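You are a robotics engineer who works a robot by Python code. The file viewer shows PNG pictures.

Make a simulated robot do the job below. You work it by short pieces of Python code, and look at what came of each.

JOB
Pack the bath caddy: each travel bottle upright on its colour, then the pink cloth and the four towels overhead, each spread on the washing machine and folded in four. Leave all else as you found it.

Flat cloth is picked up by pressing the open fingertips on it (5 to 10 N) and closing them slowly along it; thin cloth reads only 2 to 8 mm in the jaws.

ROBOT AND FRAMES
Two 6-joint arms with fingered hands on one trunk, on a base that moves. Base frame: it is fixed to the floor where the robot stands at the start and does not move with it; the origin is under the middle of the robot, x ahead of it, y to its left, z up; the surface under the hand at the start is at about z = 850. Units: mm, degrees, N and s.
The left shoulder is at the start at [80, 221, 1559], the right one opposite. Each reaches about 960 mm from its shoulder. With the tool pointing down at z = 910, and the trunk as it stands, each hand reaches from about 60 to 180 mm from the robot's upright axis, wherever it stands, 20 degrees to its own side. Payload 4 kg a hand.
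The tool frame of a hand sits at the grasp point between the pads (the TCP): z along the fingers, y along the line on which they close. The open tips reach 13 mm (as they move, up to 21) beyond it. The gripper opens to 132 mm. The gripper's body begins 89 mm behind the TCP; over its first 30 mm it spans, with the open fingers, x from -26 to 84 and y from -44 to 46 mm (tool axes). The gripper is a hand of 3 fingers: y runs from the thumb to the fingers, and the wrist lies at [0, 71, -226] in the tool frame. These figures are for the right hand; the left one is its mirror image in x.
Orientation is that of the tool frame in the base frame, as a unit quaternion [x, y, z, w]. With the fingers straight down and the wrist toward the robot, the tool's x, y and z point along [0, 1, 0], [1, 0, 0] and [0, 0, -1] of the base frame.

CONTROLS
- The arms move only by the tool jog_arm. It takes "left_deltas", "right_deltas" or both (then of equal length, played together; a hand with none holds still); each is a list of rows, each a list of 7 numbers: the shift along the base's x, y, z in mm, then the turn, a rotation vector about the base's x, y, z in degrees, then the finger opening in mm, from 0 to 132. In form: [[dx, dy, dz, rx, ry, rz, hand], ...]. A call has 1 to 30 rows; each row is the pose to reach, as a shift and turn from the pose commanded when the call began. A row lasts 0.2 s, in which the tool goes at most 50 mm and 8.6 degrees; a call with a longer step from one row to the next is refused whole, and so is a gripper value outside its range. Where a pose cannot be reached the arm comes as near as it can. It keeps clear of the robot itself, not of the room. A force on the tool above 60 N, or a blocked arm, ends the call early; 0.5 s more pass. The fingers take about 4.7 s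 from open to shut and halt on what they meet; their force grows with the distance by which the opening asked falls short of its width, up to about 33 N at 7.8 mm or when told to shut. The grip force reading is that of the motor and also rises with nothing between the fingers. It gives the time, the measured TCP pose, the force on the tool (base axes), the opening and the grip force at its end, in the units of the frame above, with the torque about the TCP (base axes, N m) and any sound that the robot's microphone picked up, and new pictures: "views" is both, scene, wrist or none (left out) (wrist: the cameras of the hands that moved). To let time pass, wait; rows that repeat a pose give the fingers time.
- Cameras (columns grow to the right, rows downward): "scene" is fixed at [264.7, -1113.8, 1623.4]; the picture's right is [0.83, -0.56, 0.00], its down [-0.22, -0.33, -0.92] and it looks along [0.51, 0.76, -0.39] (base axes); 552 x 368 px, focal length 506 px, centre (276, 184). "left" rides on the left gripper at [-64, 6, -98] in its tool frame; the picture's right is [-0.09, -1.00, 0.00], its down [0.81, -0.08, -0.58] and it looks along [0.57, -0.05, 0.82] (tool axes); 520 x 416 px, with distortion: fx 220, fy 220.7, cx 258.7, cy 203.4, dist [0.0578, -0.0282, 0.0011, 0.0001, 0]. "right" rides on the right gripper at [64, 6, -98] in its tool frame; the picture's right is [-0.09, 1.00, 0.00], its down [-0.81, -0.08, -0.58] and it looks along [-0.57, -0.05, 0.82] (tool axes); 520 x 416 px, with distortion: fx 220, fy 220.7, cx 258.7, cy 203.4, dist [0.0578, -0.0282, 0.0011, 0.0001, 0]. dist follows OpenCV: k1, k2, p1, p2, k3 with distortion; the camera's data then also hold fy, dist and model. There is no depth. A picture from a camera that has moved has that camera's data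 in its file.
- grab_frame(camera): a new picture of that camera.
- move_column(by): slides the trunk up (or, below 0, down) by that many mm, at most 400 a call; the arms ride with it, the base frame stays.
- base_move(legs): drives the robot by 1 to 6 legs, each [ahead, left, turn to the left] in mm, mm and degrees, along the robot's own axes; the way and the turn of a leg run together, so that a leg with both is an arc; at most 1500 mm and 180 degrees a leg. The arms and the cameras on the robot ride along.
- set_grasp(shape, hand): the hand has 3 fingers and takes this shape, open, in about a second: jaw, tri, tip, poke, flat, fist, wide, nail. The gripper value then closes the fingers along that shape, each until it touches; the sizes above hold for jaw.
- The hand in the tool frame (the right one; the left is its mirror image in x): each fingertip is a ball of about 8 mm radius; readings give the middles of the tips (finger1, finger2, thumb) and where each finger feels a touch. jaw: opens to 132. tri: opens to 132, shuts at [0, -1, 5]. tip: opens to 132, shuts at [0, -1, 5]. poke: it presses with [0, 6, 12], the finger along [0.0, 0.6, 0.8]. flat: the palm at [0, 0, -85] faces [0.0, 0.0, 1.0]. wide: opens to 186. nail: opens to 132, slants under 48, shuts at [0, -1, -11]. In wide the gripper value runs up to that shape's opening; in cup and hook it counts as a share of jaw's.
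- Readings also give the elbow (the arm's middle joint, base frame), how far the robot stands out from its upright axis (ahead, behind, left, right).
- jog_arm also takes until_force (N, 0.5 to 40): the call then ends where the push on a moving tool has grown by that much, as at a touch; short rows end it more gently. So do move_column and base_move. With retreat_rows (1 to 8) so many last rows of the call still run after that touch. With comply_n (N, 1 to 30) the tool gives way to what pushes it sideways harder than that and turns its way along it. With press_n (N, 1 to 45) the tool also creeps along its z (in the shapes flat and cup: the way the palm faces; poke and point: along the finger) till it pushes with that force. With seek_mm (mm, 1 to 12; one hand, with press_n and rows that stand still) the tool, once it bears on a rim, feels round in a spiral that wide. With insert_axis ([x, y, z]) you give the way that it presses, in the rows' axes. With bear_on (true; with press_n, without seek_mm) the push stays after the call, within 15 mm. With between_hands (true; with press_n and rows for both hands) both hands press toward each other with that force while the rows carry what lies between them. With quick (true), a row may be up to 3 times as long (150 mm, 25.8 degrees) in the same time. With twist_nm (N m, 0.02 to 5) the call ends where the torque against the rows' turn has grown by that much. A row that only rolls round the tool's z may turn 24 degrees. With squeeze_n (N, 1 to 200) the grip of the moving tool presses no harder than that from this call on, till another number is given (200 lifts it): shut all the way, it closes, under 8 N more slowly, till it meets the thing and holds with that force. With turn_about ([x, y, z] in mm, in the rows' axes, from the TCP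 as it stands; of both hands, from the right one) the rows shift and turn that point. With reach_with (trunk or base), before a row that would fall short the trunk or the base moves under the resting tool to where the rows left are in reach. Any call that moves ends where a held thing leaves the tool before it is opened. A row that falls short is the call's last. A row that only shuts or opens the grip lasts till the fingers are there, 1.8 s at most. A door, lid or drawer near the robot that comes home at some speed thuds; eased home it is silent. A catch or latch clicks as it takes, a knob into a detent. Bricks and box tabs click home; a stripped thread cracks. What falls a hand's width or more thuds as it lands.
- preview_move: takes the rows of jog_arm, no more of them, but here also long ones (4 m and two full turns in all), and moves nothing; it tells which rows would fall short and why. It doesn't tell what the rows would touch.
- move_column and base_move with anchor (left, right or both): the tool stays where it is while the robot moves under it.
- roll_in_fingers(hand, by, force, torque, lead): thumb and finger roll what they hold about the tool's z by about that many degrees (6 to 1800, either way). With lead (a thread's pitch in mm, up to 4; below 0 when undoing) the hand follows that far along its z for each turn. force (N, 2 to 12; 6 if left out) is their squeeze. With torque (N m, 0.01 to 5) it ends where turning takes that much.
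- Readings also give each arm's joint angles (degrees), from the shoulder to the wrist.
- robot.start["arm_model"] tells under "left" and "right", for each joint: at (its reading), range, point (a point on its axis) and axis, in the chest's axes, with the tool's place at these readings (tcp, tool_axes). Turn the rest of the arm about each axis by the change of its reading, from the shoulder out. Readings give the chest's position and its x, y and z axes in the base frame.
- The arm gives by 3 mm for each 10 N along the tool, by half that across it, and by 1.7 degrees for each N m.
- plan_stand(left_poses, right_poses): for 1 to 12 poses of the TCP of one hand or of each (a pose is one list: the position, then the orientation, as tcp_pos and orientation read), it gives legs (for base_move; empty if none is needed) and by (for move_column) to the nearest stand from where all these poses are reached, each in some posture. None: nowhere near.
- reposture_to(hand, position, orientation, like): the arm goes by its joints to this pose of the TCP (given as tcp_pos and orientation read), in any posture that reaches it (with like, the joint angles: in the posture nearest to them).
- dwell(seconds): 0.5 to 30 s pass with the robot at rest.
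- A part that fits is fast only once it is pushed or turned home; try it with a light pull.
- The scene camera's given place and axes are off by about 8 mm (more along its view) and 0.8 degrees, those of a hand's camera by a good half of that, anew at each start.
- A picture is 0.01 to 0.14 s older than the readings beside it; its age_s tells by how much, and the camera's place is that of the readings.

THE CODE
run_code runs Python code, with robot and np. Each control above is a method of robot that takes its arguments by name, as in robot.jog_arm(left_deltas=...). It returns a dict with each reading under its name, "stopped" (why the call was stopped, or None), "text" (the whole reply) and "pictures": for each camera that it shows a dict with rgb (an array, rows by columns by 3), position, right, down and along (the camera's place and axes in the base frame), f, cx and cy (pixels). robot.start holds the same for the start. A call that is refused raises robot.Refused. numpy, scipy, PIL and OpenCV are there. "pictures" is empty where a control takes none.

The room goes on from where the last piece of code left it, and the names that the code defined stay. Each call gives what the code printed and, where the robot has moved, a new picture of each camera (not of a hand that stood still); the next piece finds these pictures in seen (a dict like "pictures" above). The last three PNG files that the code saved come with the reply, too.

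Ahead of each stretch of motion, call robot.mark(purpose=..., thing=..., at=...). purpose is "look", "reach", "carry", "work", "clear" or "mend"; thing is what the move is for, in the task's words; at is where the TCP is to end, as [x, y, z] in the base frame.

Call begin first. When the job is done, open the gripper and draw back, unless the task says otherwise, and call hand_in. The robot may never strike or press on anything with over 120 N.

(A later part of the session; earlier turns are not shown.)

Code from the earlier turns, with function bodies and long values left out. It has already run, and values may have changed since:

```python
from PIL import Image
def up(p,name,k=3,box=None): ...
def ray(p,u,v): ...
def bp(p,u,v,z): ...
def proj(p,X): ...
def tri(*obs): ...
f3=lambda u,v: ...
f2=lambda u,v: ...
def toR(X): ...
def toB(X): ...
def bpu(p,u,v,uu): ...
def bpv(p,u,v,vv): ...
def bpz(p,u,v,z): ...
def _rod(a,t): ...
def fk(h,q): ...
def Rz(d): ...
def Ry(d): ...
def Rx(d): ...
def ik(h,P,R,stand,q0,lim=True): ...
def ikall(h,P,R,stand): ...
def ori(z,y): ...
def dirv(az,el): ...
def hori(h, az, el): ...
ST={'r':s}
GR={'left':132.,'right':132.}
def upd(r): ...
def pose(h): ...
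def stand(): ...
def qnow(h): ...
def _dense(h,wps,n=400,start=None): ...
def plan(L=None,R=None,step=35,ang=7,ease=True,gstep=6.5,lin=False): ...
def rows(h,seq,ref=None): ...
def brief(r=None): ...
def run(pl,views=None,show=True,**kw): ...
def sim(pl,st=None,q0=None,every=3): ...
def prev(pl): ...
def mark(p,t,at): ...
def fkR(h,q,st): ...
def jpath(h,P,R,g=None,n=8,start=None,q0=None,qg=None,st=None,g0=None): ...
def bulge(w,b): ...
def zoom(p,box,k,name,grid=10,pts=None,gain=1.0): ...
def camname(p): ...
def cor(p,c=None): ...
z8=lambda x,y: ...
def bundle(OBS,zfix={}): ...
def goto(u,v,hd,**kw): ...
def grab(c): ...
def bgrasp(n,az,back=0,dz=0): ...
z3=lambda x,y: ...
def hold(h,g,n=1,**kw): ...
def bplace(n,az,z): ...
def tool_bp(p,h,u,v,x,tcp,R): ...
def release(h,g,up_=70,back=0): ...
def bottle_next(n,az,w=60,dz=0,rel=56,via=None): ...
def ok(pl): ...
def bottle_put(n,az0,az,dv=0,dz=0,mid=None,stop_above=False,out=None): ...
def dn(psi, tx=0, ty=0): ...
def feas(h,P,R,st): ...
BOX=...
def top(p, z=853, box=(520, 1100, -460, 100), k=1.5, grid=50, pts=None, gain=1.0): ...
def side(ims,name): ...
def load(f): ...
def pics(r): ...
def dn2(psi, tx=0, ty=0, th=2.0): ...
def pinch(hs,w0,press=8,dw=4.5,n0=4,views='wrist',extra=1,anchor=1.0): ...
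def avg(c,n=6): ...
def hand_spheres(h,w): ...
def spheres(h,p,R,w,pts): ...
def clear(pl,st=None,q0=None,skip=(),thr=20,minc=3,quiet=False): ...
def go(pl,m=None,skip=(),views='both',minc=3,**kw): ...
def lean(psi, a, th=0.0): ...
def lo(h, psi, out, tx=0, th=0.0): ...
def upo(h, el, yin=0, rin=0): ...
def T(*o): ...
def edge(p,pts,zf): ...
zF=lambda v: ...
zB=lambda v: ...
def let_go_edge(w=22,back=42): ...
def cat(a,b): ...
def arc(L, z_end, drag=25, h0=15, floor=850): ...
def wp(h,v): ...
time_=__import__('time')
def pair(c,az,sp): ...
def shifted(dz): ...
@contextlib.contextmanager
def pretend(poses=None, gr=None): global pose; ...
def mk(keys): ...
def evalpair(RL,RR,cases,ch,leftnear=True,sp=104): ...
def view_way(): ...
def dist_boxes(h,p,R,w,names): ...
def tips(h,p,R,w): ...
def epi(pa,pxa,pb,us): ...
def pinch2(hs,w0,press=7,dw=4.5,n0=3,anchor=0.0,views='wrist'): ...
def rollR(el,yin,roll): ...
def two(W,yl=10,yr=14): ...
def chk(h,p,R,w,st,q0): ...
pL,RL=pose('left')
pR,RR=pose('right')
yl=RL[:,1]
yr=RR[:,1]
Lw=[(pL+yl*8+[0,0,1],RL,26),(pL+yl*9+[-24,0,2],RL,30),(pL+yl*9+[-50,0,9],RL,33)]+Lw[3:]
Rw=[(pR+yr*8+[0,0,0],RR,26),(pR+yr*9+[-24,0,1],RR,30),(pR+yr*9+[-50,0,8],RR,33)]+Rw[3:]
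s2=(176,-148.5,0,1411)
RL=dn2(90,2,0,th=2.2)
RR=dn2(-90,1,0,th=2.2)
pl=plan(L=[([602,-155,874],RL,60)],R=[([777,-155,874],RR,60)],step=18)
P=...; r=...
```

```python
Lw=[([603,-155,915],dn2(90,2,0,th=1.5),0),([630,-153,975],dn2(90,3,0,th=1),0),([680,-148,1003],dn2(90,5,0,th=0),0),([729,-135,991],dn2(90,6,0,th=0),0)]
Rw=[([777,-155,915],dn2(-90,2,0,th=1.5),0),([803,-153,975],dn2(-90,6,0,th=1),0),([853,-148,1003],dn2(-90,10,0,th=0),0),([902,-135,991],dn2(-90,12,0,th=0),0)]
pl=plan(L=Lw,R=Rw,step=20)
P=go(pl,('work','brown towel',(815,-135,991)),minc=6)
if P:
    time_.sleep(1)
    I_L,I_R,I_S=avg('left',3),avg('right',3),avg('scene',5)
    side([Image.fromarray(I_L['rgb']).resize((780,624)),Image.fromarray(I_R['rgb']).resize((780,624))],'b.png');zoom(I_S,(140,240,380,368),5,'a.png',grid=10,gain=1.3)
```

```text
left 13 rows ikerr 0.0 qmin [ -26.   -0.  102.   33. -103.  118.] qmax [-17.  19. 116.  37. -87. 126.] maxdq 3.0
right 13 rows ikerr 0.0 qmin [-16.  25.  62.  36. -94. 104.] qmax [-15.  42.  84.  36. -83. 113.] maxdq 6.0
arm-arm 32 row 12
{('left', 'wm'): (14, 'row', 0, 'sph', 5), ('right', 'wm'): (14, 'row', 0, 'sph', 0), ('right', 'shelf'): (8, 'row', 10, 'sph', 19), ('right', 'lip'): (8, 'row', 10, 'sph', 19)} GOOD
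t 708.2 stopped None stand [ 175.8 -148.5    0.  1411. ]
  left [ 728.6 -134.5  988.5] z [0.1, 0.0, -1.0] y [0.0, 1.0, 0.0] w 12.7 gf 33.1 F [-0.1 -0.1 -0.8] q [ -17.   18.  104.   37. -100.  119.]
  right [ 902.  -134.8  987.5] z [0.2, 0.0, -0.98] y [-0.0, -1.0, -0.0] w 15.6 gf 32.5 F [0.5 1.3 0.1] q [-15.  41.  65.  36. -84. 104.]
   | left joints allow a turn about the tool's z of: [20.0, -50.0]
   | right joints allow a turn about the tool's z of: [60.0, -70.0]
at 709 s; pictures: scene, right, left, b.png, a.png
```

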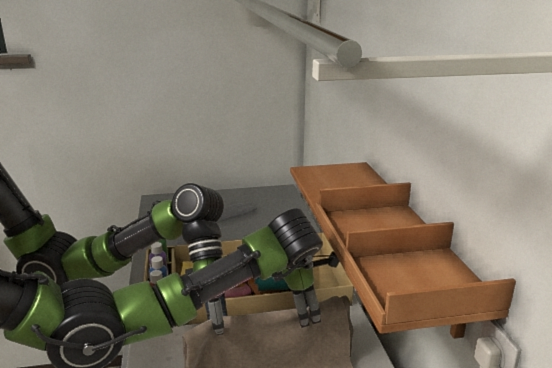

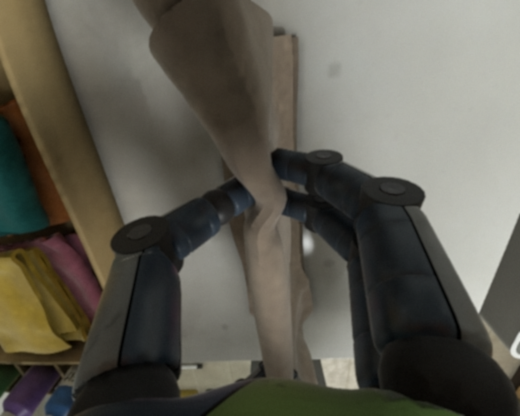

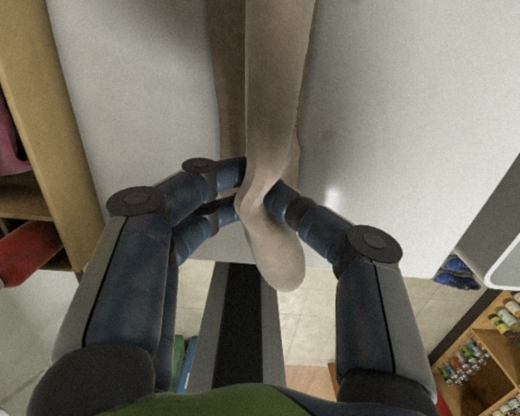

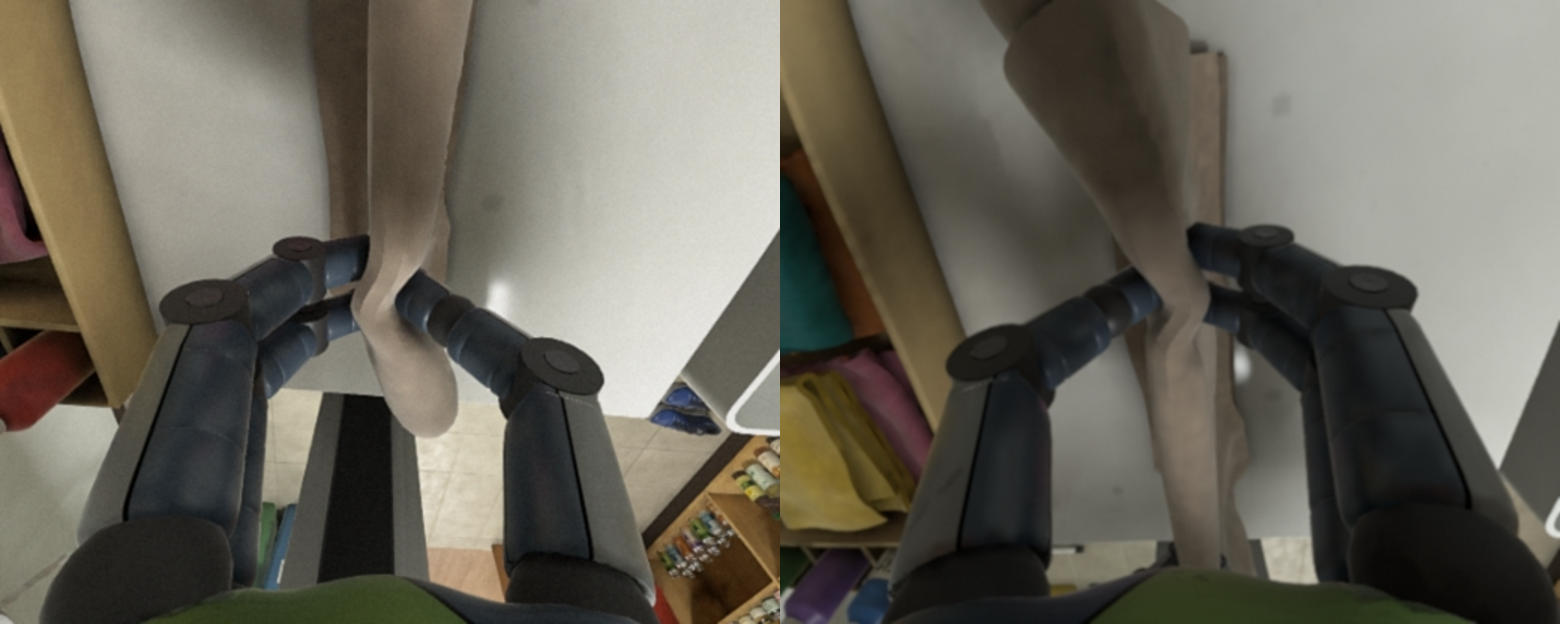

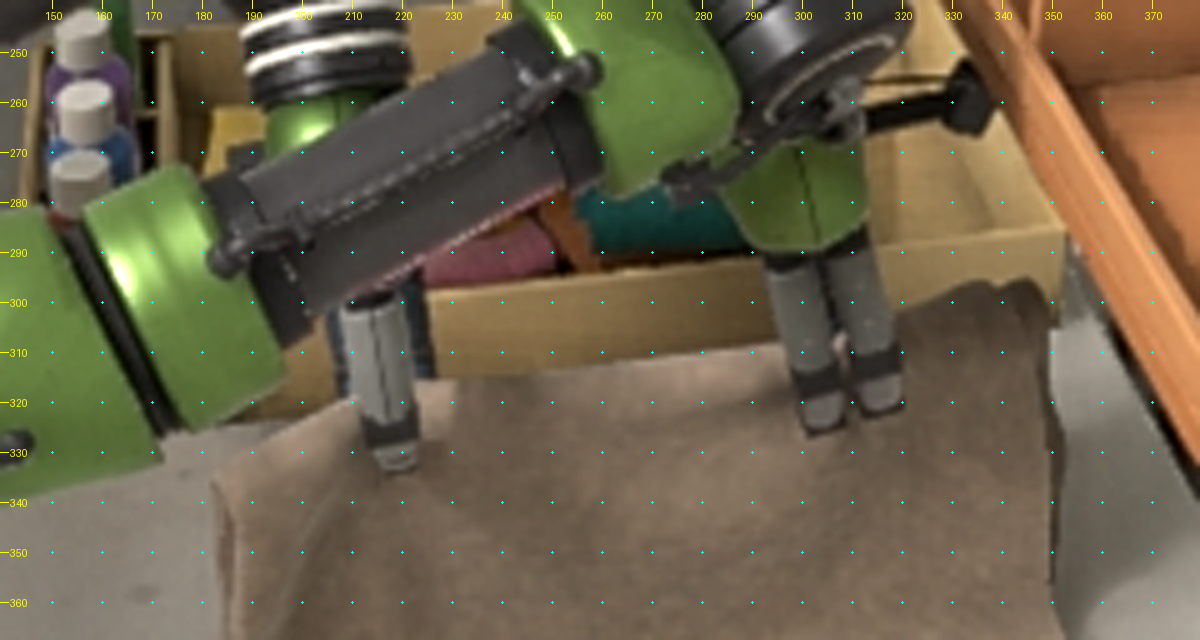

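```python
for px in [(183,336),(186,365),(345,297),(351,330),(350,360)]: print(px,bpv(cor(I_S),*px,-148))
print(bpz(cor(I_R),297,35,856),bpz(cor(I_R),314,305,856),bpz(cor(I_L),205,20,856),bpz(cor(I_L),222,160,856))
s=stand()
for dv in (0,100,200,250,285,300):
    o=[]
    for h in ('left','right'):
        p,R=pose(h);o.append(chk(h,p+[0,dv,0],R,12,(s[0],s[1]+dv,0,s[3]),qnow(h))[2])
    print(dv,o)
```

```text
(183, 336) [ 661.8 -148.   984.1]
(186, 365) [ 662.7 -148.   914.1]
(345, 297) [ 975.  -148.  1028.7]
(351, 330) [ 992.6 -148.   946. ]
(350, 360) [ 995.5 -148.   867.9]
[ 996.3 -175.   856. ] [ 668.8 -192.3  856. ] [820.5 -83.  856. ] [700.1 -98.7 856. ]
0 [{}, {'shelf': 18, 'lip': 18}]
100 [{}, {'shelf': 18, 'lip': 18}]
200 [{}, {'shelf': 18}]
250 [{}, {'shelf': 18}]
285 [{}, {'shelf': 18, 'brL': 7}]
300 [{}, {'shelf': 18, 'brL': 5}]
at 709 s; pictures: none, as the robot has not moved
```

```python
mark('carry','brown towel',(815,226,938))
s=stand();r=goto(s[0],s[1]+262,0)
J_L,J_R,J_S=avg('left',2),avg('right',2),avg('scene',4)
side([Image.fromarray(J_L['rgb']).resize((780,624)),Image.fromarray(J_R['rgb']).resize((780,624))],'b.png');zoom(J_S,(140,200,380,340),5,'a.png',grid=10,gain=1.3)
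```

```text
t 718.2 stopped None stand [ 175.8  117.    -0.1 1411. ]
  left [728.9 127.6 988.2] z [0.1, 0.0, -1.0] y [0.0, 1.0, 0.0] w 12.7 gf 33.2 F [ 0.4 -0.2 -0.7] q [ -17.   18.  104.   37. -100.  119.]
  right [902.1 126.6 987. ] z [0.21, 0.0, -0.98] y [-0.0, -1.0, -0.0] w 15.6 gf 33.2 F [-0.6  1.1  0.2] q [-15.  41.  65.  36. -84. 104.]
at 719 s; pictures: scene, right, left, b.png, a.png
```

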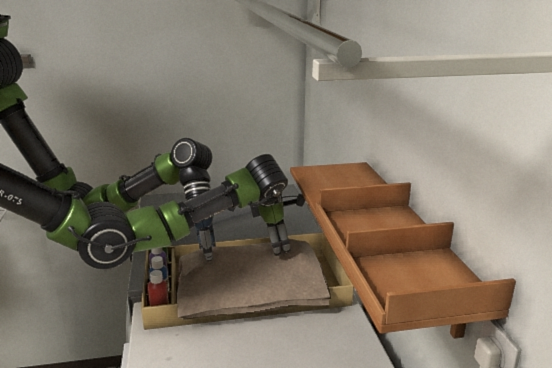

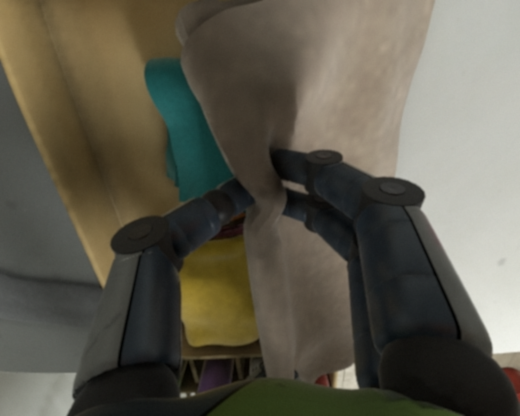

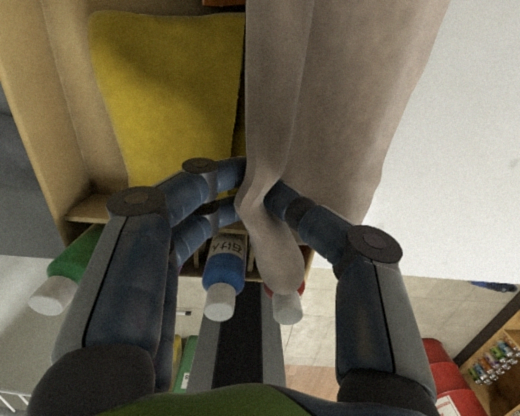

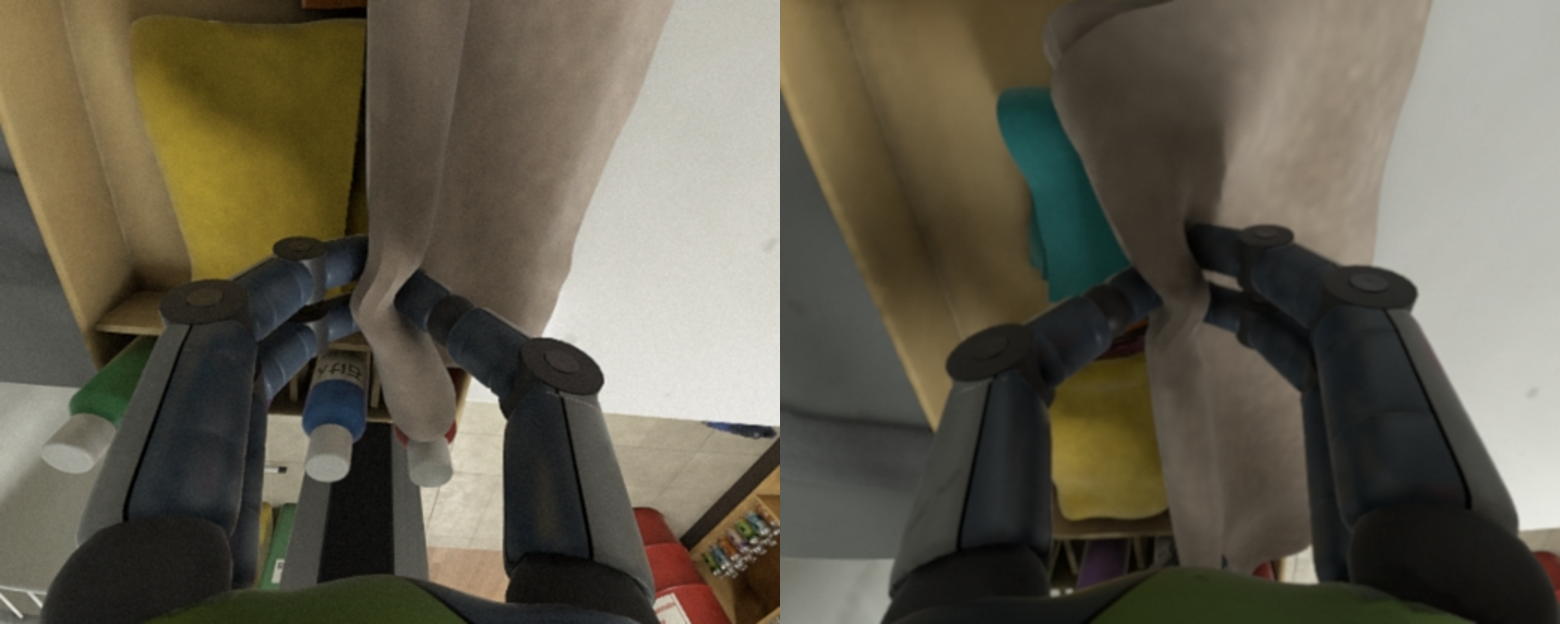

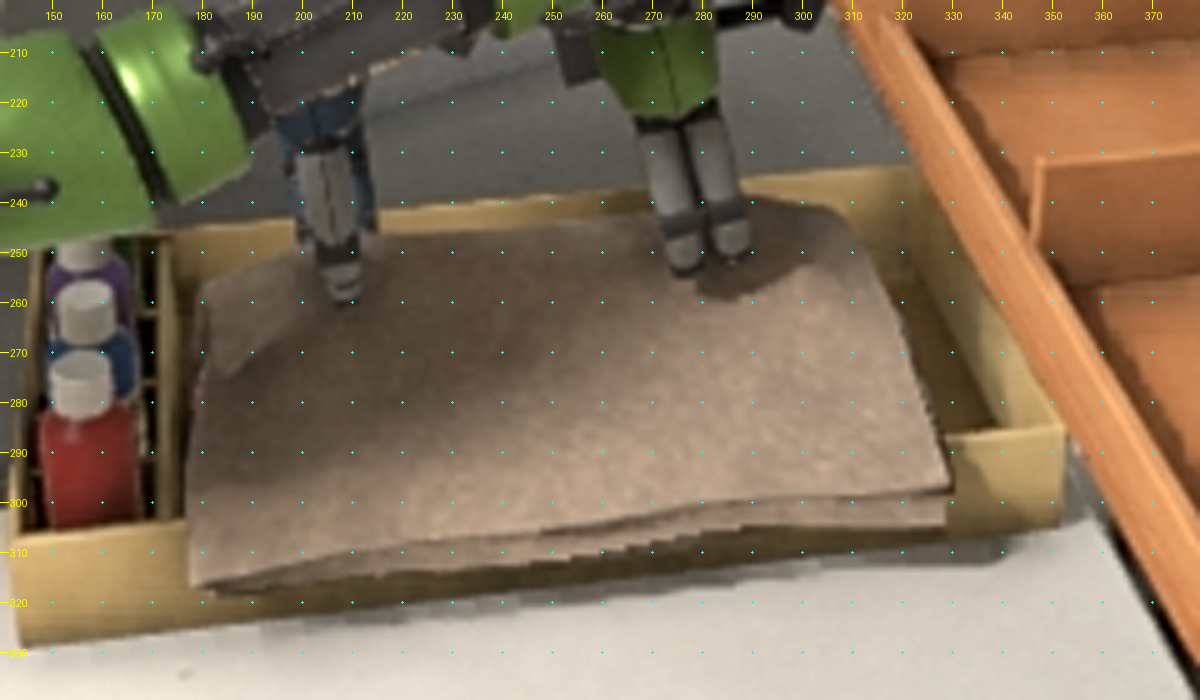

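```python
for px in [(178,317),(250,306),(329,297),(183,318),(250,312),(328,305)]: print(px,[bpz(cor(J_S),*px,z) for z in (885,900)])
Lw=[([730,165,979],dn2(90,7,-3,th=0),0),([731,200,961],dn2(90,7,-6,th=0),0),([731,232,934],dn2(90,7,-9,th=0),0)]
Rw=[([903,165,979],dn2(-90,16,-2,th=0),0),([904,200,964],dn2(-90,16,-4,th=0),0),([904,232,944],dn2(-90,16,-6,th=0),0)]
pl=plan(L=Lw,R=Rw,step=16)
print(Lw[-1][1].round(2)[:,2])
P=go(pl,('carry','brown towel',(817,232,939)),minc=3)
if P:
    time_.sleep(1)
    K_L,K_R,K_S=avg('left',2),avg('right',2),avg('scene',4)
    side([Image.fromarray(K_L['rgb']).resize((780,624)),Image.fromarray(K_R['rgb']).resize((780,624))],'b.png');zoom(K_S,(140,200,380,340),5,'a.png',grid=10,gain=1.3)
```

```text
(178, 317) [array([649. ,  38.8, 885. ]), array([649.7,  19.3, 900. ])]
(250, 306) [array([815.4,  47.7, 885. ]), array([812.8,  28. , 900. ])]
(329, 297) [array([1007.6,   46.2,  885. ]), array([1001. ,   26.6,  900. ])]
(183, 318) [array([660. ,  33.1, 885. ]), array([660.5,  13.7, 900. ])]
(250, 312) [array([812.1,  25.6, 885. ]), array([809.5,   6.4, 900. ])]
(328, 305) [array([996.3,  16.6, 885. ]), array([989.9,  -2.4, 900. ])]
[ 0.1 -0.2 -1. ]
left 9 rows ikerr 0.0 qmin [ -16.   12.   99.   38. -100.  102.] qmax [  0.  18. 104.  50. -99. 117.] maxdq 2.0
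right 9 rows ikerr 0.0 qmin [-26.  42.  42.  27. -82. 103.] qmax [-16.  49.  62.  35. -65. 105.] maxdq 4.0
arm-arm 24 row 2
{('left', 'stack'): (13, 'row', 8, 'sph', 5), ('right', 'shelf'): (19, 'row', 0, 'sph', 19), ('right', 'brL'): (11, 'row', 1, 'sph', 19), ('right', 'orange'): (8, 'row', 8, 'sph', 0)} GOOD
t 721.7 stopped None stand [ 175.8  117.    -0.1 1411. ]
  left [730.6 234.  934. ] z [0.12, -0.16, -0.98] y [0.01, 0.99, -0.16] w 12.9 gf 32.9 F [ 0.5 -0.4  0.1] q [  0.  11. 102.  50. -99. 102.]
  right [903.  233.2 944.1] z [0.28, -0.1, -0.96] y [-0.02, -1.0, 0.1] w 15.4 gf 33.2 F [ 0.7  0.7 -0.1] q [-27.  47.  47.  26. -66. 106.]
   | left joints allow a turn about the tool's z of: [20.0, -70.0]
   | right joints allow a turn about the tool's z of: [50.0, -30.0]
at 722 s; pictures: scene, right, left, b.png, a.png
```

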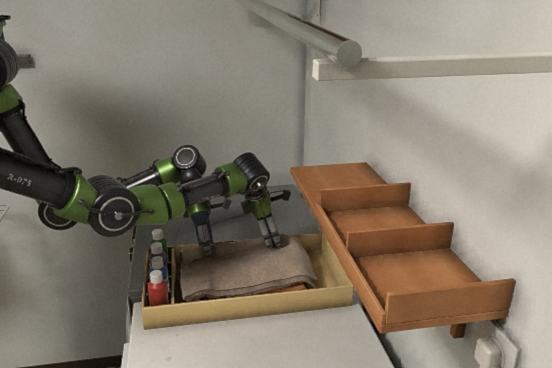

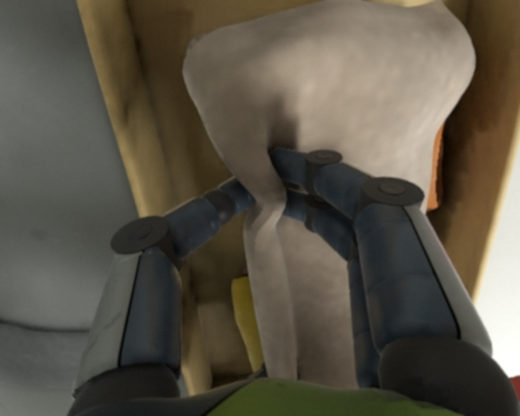

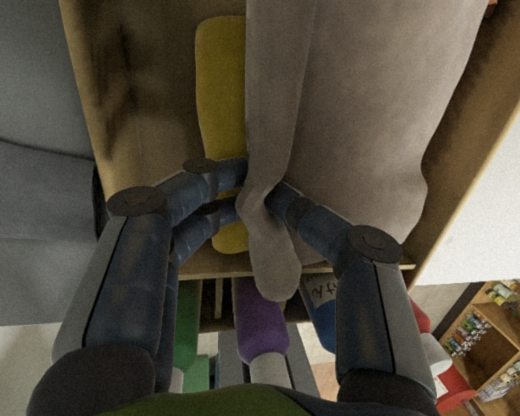

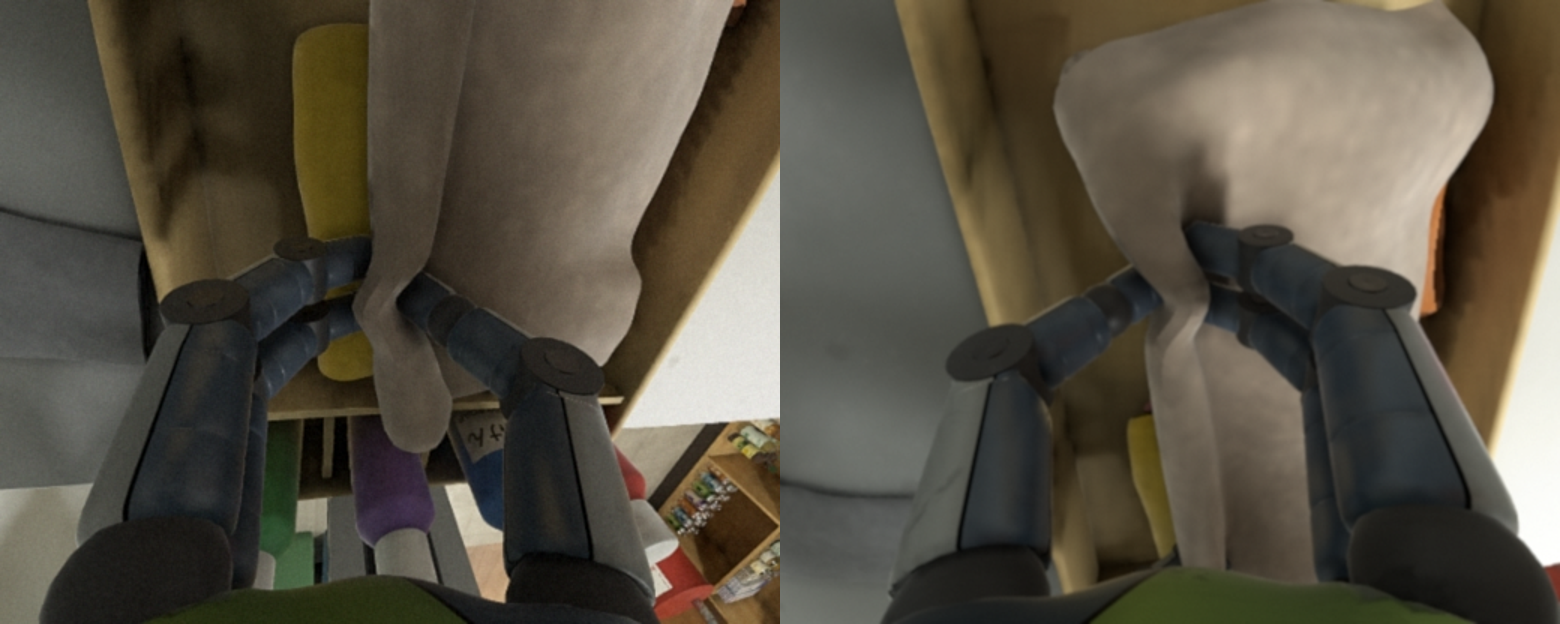

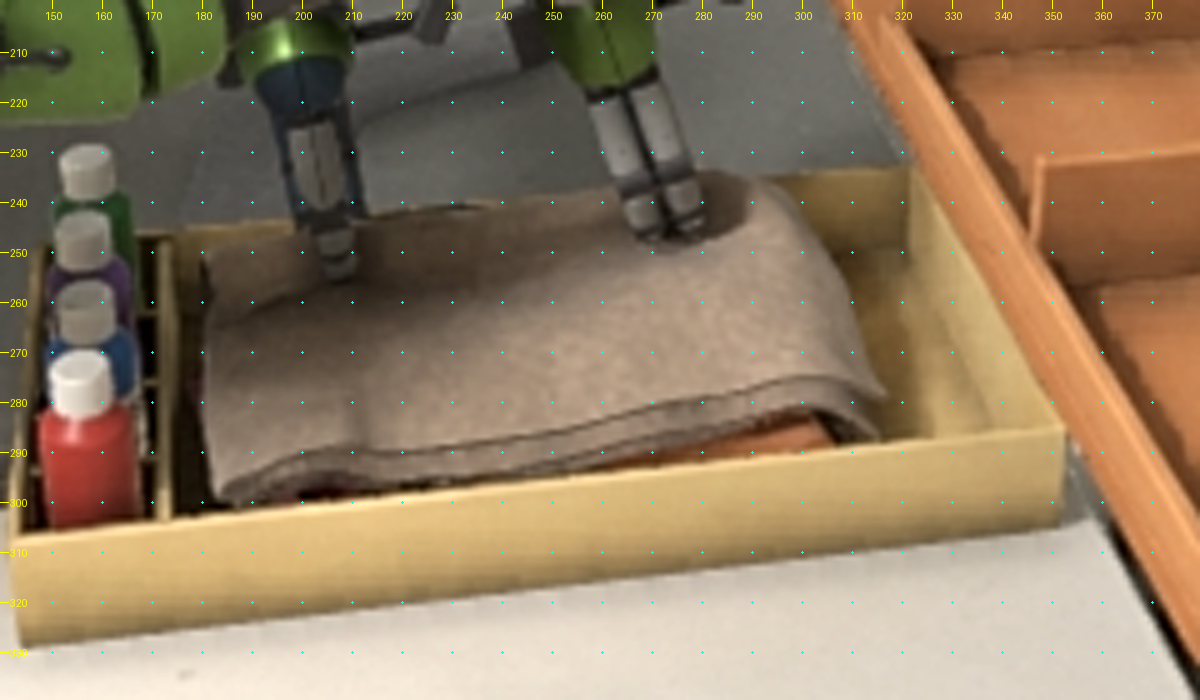

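```python
pL,RL=pose('left');pR,RR=pose('right');GR['left']=13;GR['right']=15
Lw=[(pL+[0,3,0],RL,28),(pL+[0,11,7],RL,40),(pL+[-3,18,42],RL,46),([690,262,1030],dn2(90,12,0,th=0),60)]
Rw=[(pR+[0,3,0],RR,30),(pR+[0,11,7],RR,42),(pR+[-8,16,40],RR,48),([852,225,1030],dn2(-90,18,0,th=0),60)]
pl=plan(L=Lw,R=Rw,step=22)
P=go(pl,('clear','brown towel',(771,243,1030)),minc=3)
if P:
    time_.sleep(1)
    M_L,M_R,M_S=avg('left',3),avg('right',3),avg('scene',5)
    side([Image.fromarray(M_L['rgb']).resize((780,624)),Image.fromarray(M_R['rgb']).resize((780,624))],'b.png');zoom(M_S,(140,200,380,340),5,'a.png',grid=10,gain=1.2)
```

```text
left 10 rows ikerr 0.0 qmin [  -1.   11.  100.   44. -112.  101.] qmax [  2.  13. 121.  52. -99. 111.] maxdq 5.0
right 10 rows ikerr 0.0 qmin [-28.  38.  41.  25. -81. 105.] qmax [-26.  50.  77.  29. -64. 114.] maxdq 9.0
arm-arm 24 row 6
{('left', 'stack'): (11, 'row', 2, 'sph', 5), ('right', 'orange'): (8, 'row', 1, 'sph', 0), ('right', 'shelf'): (14, 'row', 7, 'sph', 19)} GOOD
t 724.4 stopped None stand [ 175.9  117.1   -0.1 1411. ]
  left [ 690.   262.2 1029.8] z [0.2, -0.0, -0.98] y [0.0, 1.0, -0.0] w 58.5 gf 0.1 F [-0.4 -0.1 -1.1] q [  -1.   10.  123.   44. -113.  111.]
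  right [ 852.1  224.3 1030.4] z [0.31, -0.01, -0.95] y [-0.0, -1.0, 0.01] w 59.1 gf 0.0 F [0.8 1.  0.6] q [-26.  37.  79.  28. -82. 114.]
   | left joints allow a turn about the tool's z of: [0.0, -70.0]
   | right joints allow a turn about the tool's z of: [50.0, -60.0]
at 724 s; pictures: scene, right, left, b.png, a.png
```

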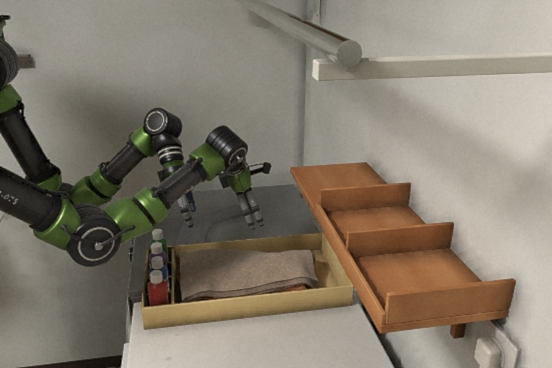

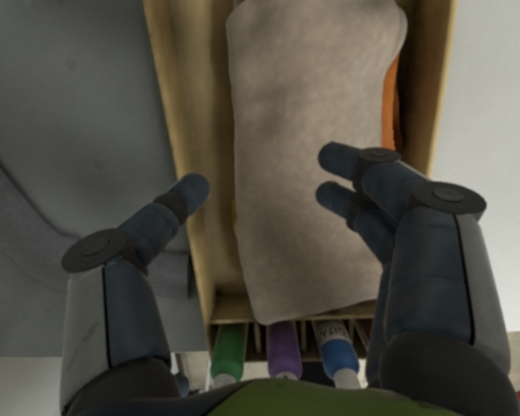

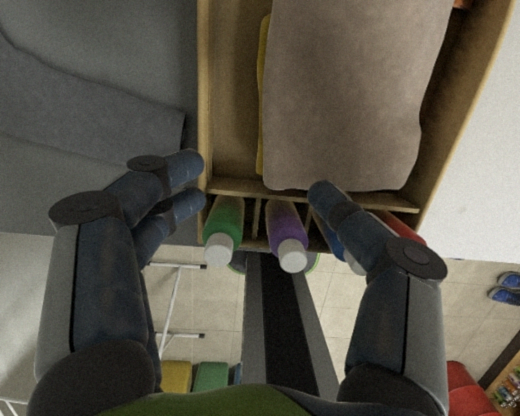

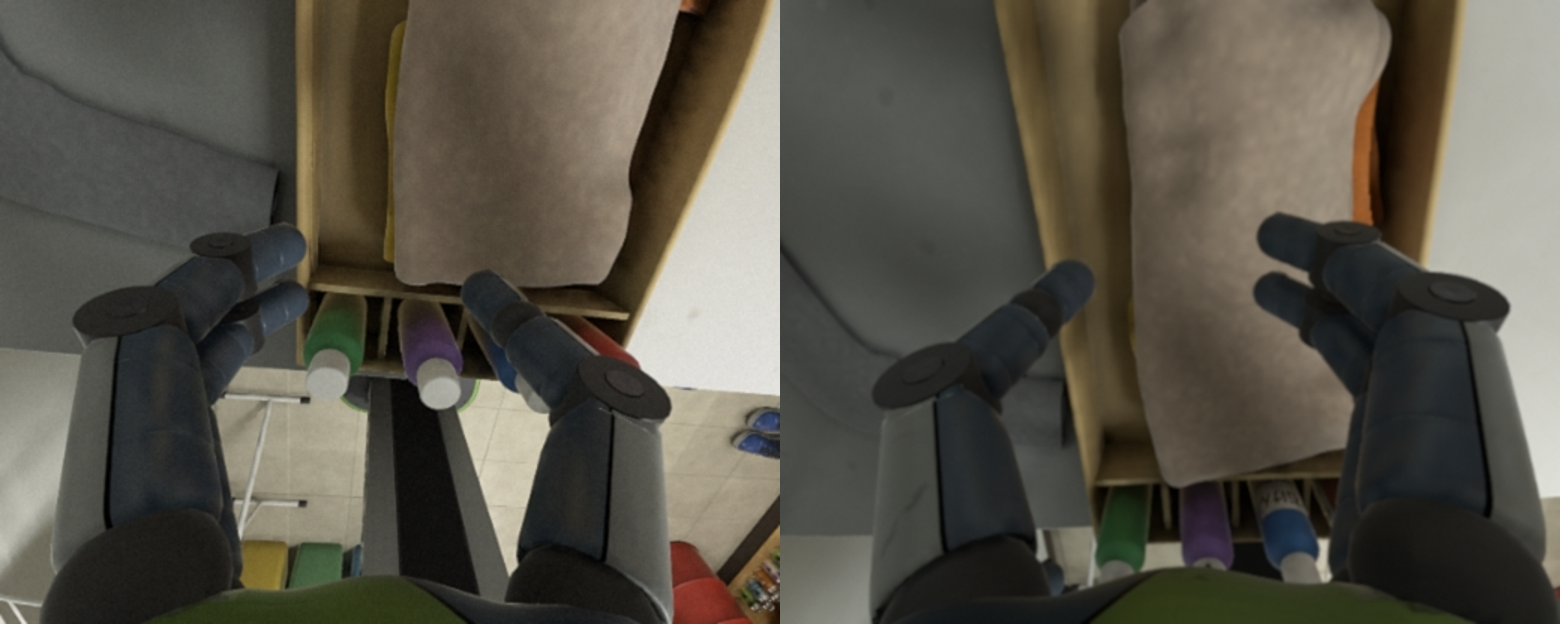

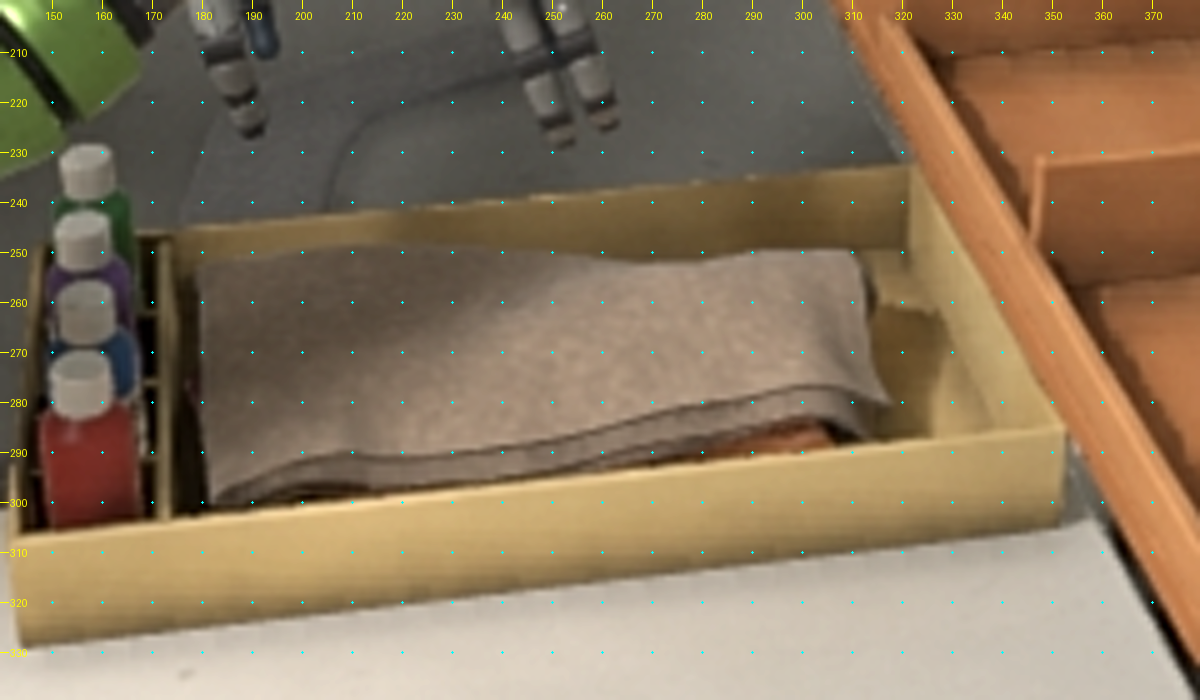

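```python
for nm,px in (('near-left',(179,252)),('far-left',(310,250)),('far-right',(317,280)),('near-right',(182,299))): print(nm,bpz(cor(M_S),*px,912))
BOX['brown']=([650,70,850],[1015,255,945])
Lw=[([670,310,1075],dn2(90,28,0,th=0),84),([650,350,1120],dn2(90,42,0,th=0),110)]
Rw=[([770,110,1085],dn2(-90,30,0,th=0),84),([660,-40,1120],dn2(-90,42,0,th=0),110)]
pl=plan(L=Lw,R=Rw,step=36)
P=go(pl,('clear','bath caddy',(655,155,1120)),minc=10)
if P:
    time_.sleep(2)
    N_S=avg('scene',6);zoom(N_S,(110,160,400,368),4,'a.png',grid=0,gain=1.15)
    side([Image.fromarray(avg('left',3)['rgb']).resize((780,624)),Image.fromarray(avg('right',3)['rgb']).resize((780,624))],'b.png')
```

```text
near-left [658.2 279.4 912. ]
far-left [1005.9  223.2  912. ]
far-right [986.7  82.7 912. ]
near-right [660.6  67.7 912. ]
left 11 rows ikerr 0.0 qmin [   0.   -3.  123.   44. -112.   90.] qmax [  19.   10.  146.   54. -107.  110.] maxdq 4.0
right 11 rows ikerr 0.0 qmin [-26.  -3.  83.  28. -99.  97.] qmax [  1.  35. 146.  42. -84. 114.] maxdq 10.0
arm-arm 38 row 0
{} GOOD
right hand would fall short: row 11 (row 11: joint 3 at its end (1 is at the shoulder); short by 4.0 mm and 0.0 degrees; the last pose is in reach with the trunk moved by 50.0 mm; with reach_with the robot looks for a place from which the rows are in reach)
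left fingertips at the last pose, as now bent (base frame): [[762.0, 90.0, 1124.0], [745.0, 98.0, 1109.0], [723.0, 25.0, 1117.0]]
right fingertips at the last pose, as now bent (base frame): [[585.0, -339.0, 1124.0], [569.0, -332.0, 1108.0], [607.0, -265.0, 1117.0]]
NOT RUN
at 724 s; pictures: scene
```

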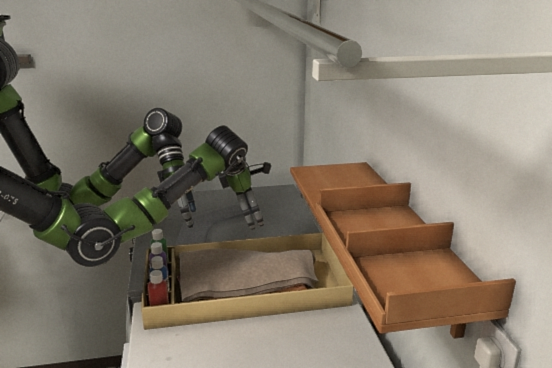

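```python
Lw=[([685,320,1075],dn2(90,28,0,th=0),84),([680,380,1115],dn2(90,40,0,th=0),110)]
Rw=[([785,100,1085],dn2(-90,30,0,th=0),84),([690,-70,1115],dn2(-90,40,0,th=0),110)]
pl=plan(L=Lw,R=Rw,step=36)
P=go(pl,('clear','bath caddy',(685,155,1115)),minc=10)
if P:
    time_.sleep(2)
    N_S=avg('scene',6);zoom(N_S,(110,160,400,368),4,'a.png',grid=0,gain=1.15)
    side([Image.fromarray(avg('left',3)['rgb']).resize((780,624)),Image.fromarray(avg('right',3)['rgb']).resize((780,624))],'b.png')
```

```text
left 11 rows ikerr 0.0 qmin [   1.    4.  123.   44. -112.   89.] qmax [  22.   10.  139.   56. -110.  110.] maxdq 3.0
right 11 rows ikerr 0.0 qmin [ -25.    2.   82.   28. -103.   95.] qmax [  7.  35. 140.  46. -84. 114.] maxdq 9.0
arm-arm 39 row 0
{} GOOD
t 727.3 stopped None stand [ 175.8  117.    -0.1 1411. ]
  left [ 680.   379.1 1115.1] z [0.64, -0.0, -0.76] y [0.0, 1.0, 0.0] w 109.6 gf 0.1 F [-0.9 -0.8 -2.4] q [  22.    3.  140.   56. -110.   89.]
  right [ 690.   -69.9 1115.6] z [0.64, 0.0, -0.76] y [0.0, -1.0, 0.0] w 110.8 gf 0.2 F [0.9 1.7 0.2] q [   7.    2.  141.   46. -103.   95.]
   | left joints allow a turn about the tool's z of: [0.0, -90.0]
   | right joints allow a turn about the tool's z of: [80.0, -10.0]
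at 727 s; pictures: scene, right, left, a.png, b.png
```

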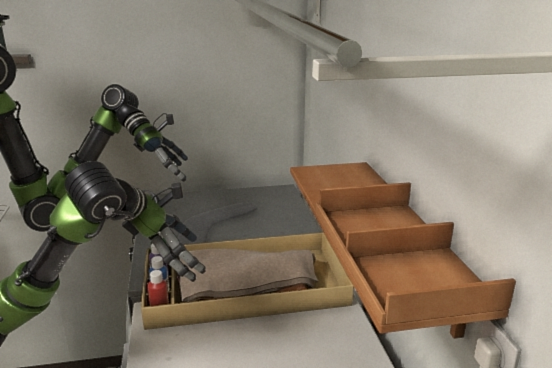

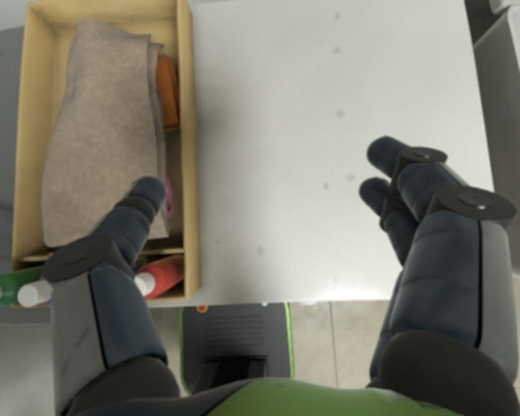

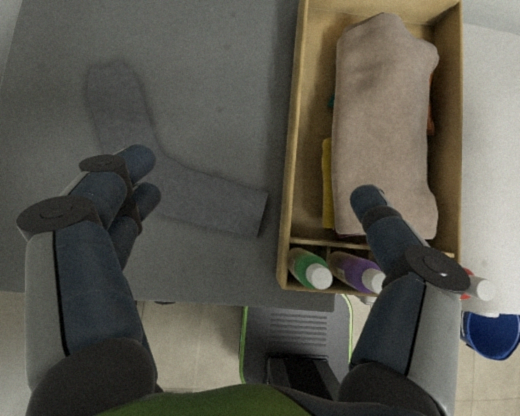

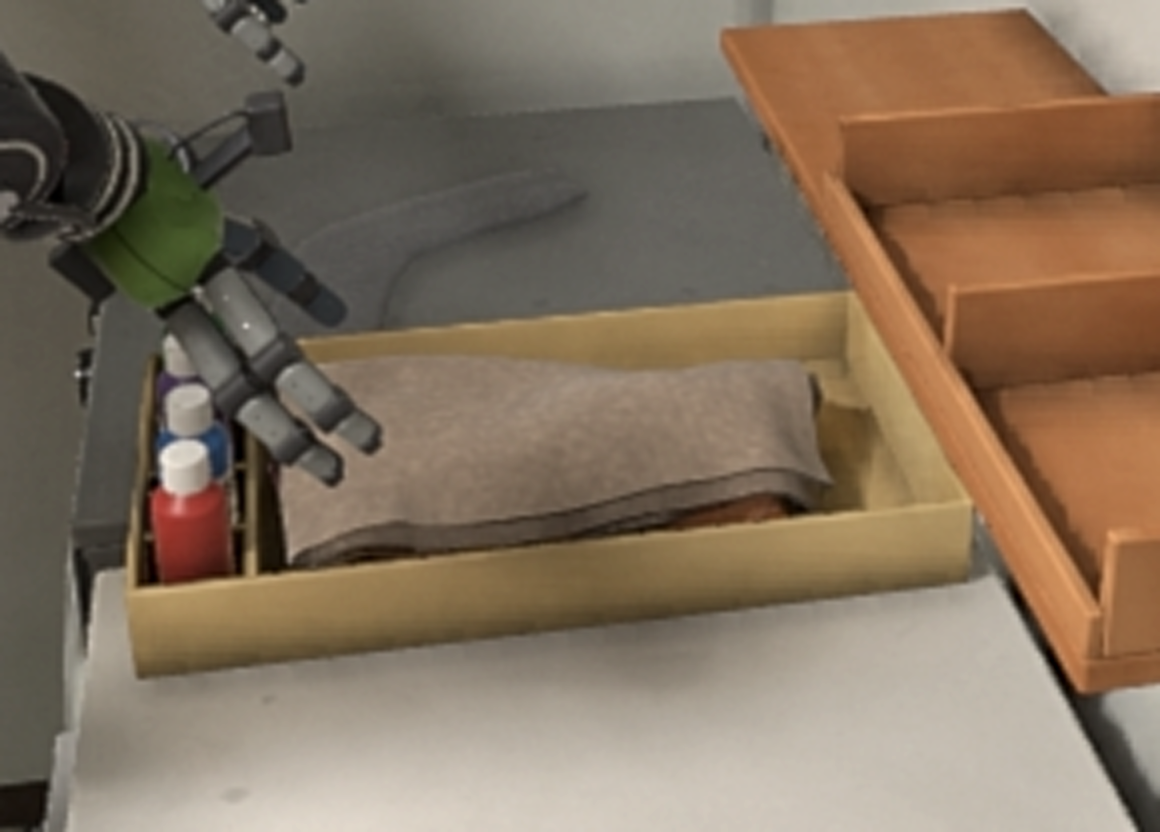

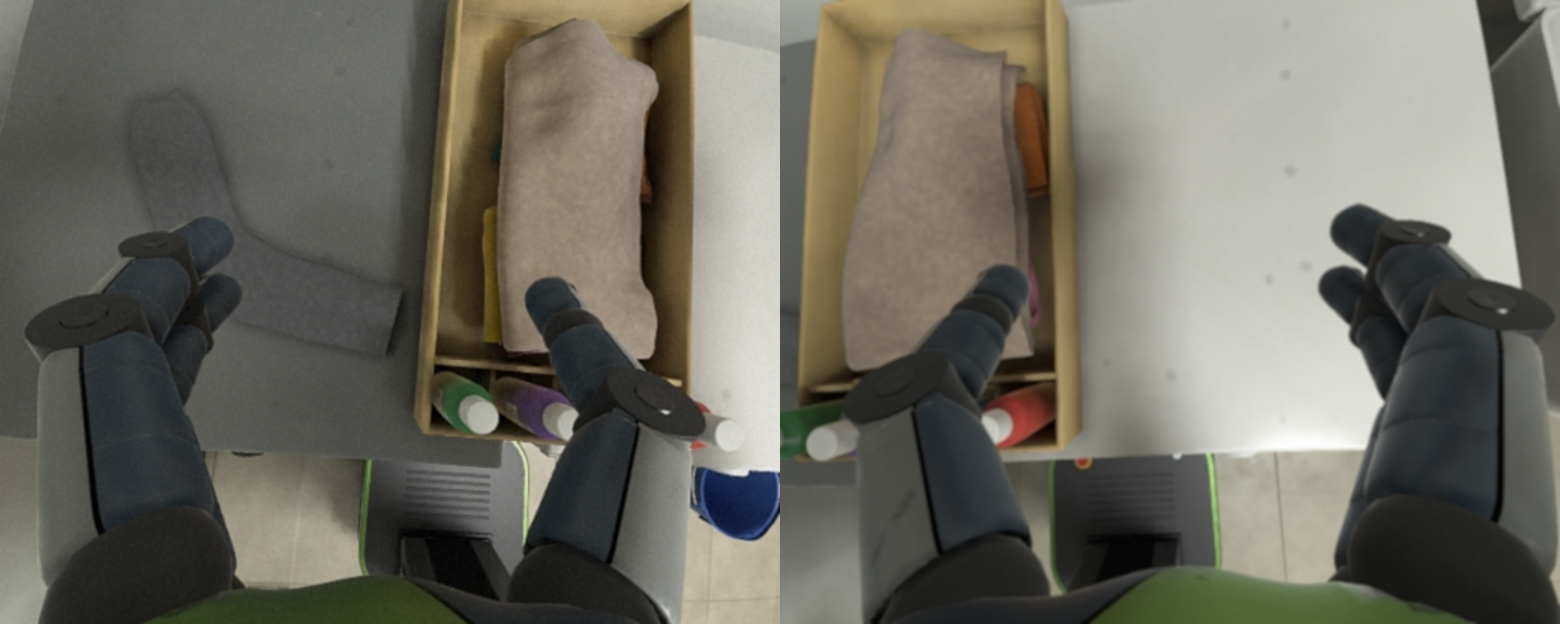

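Request:
hand_in()

```text
Handed in.
```

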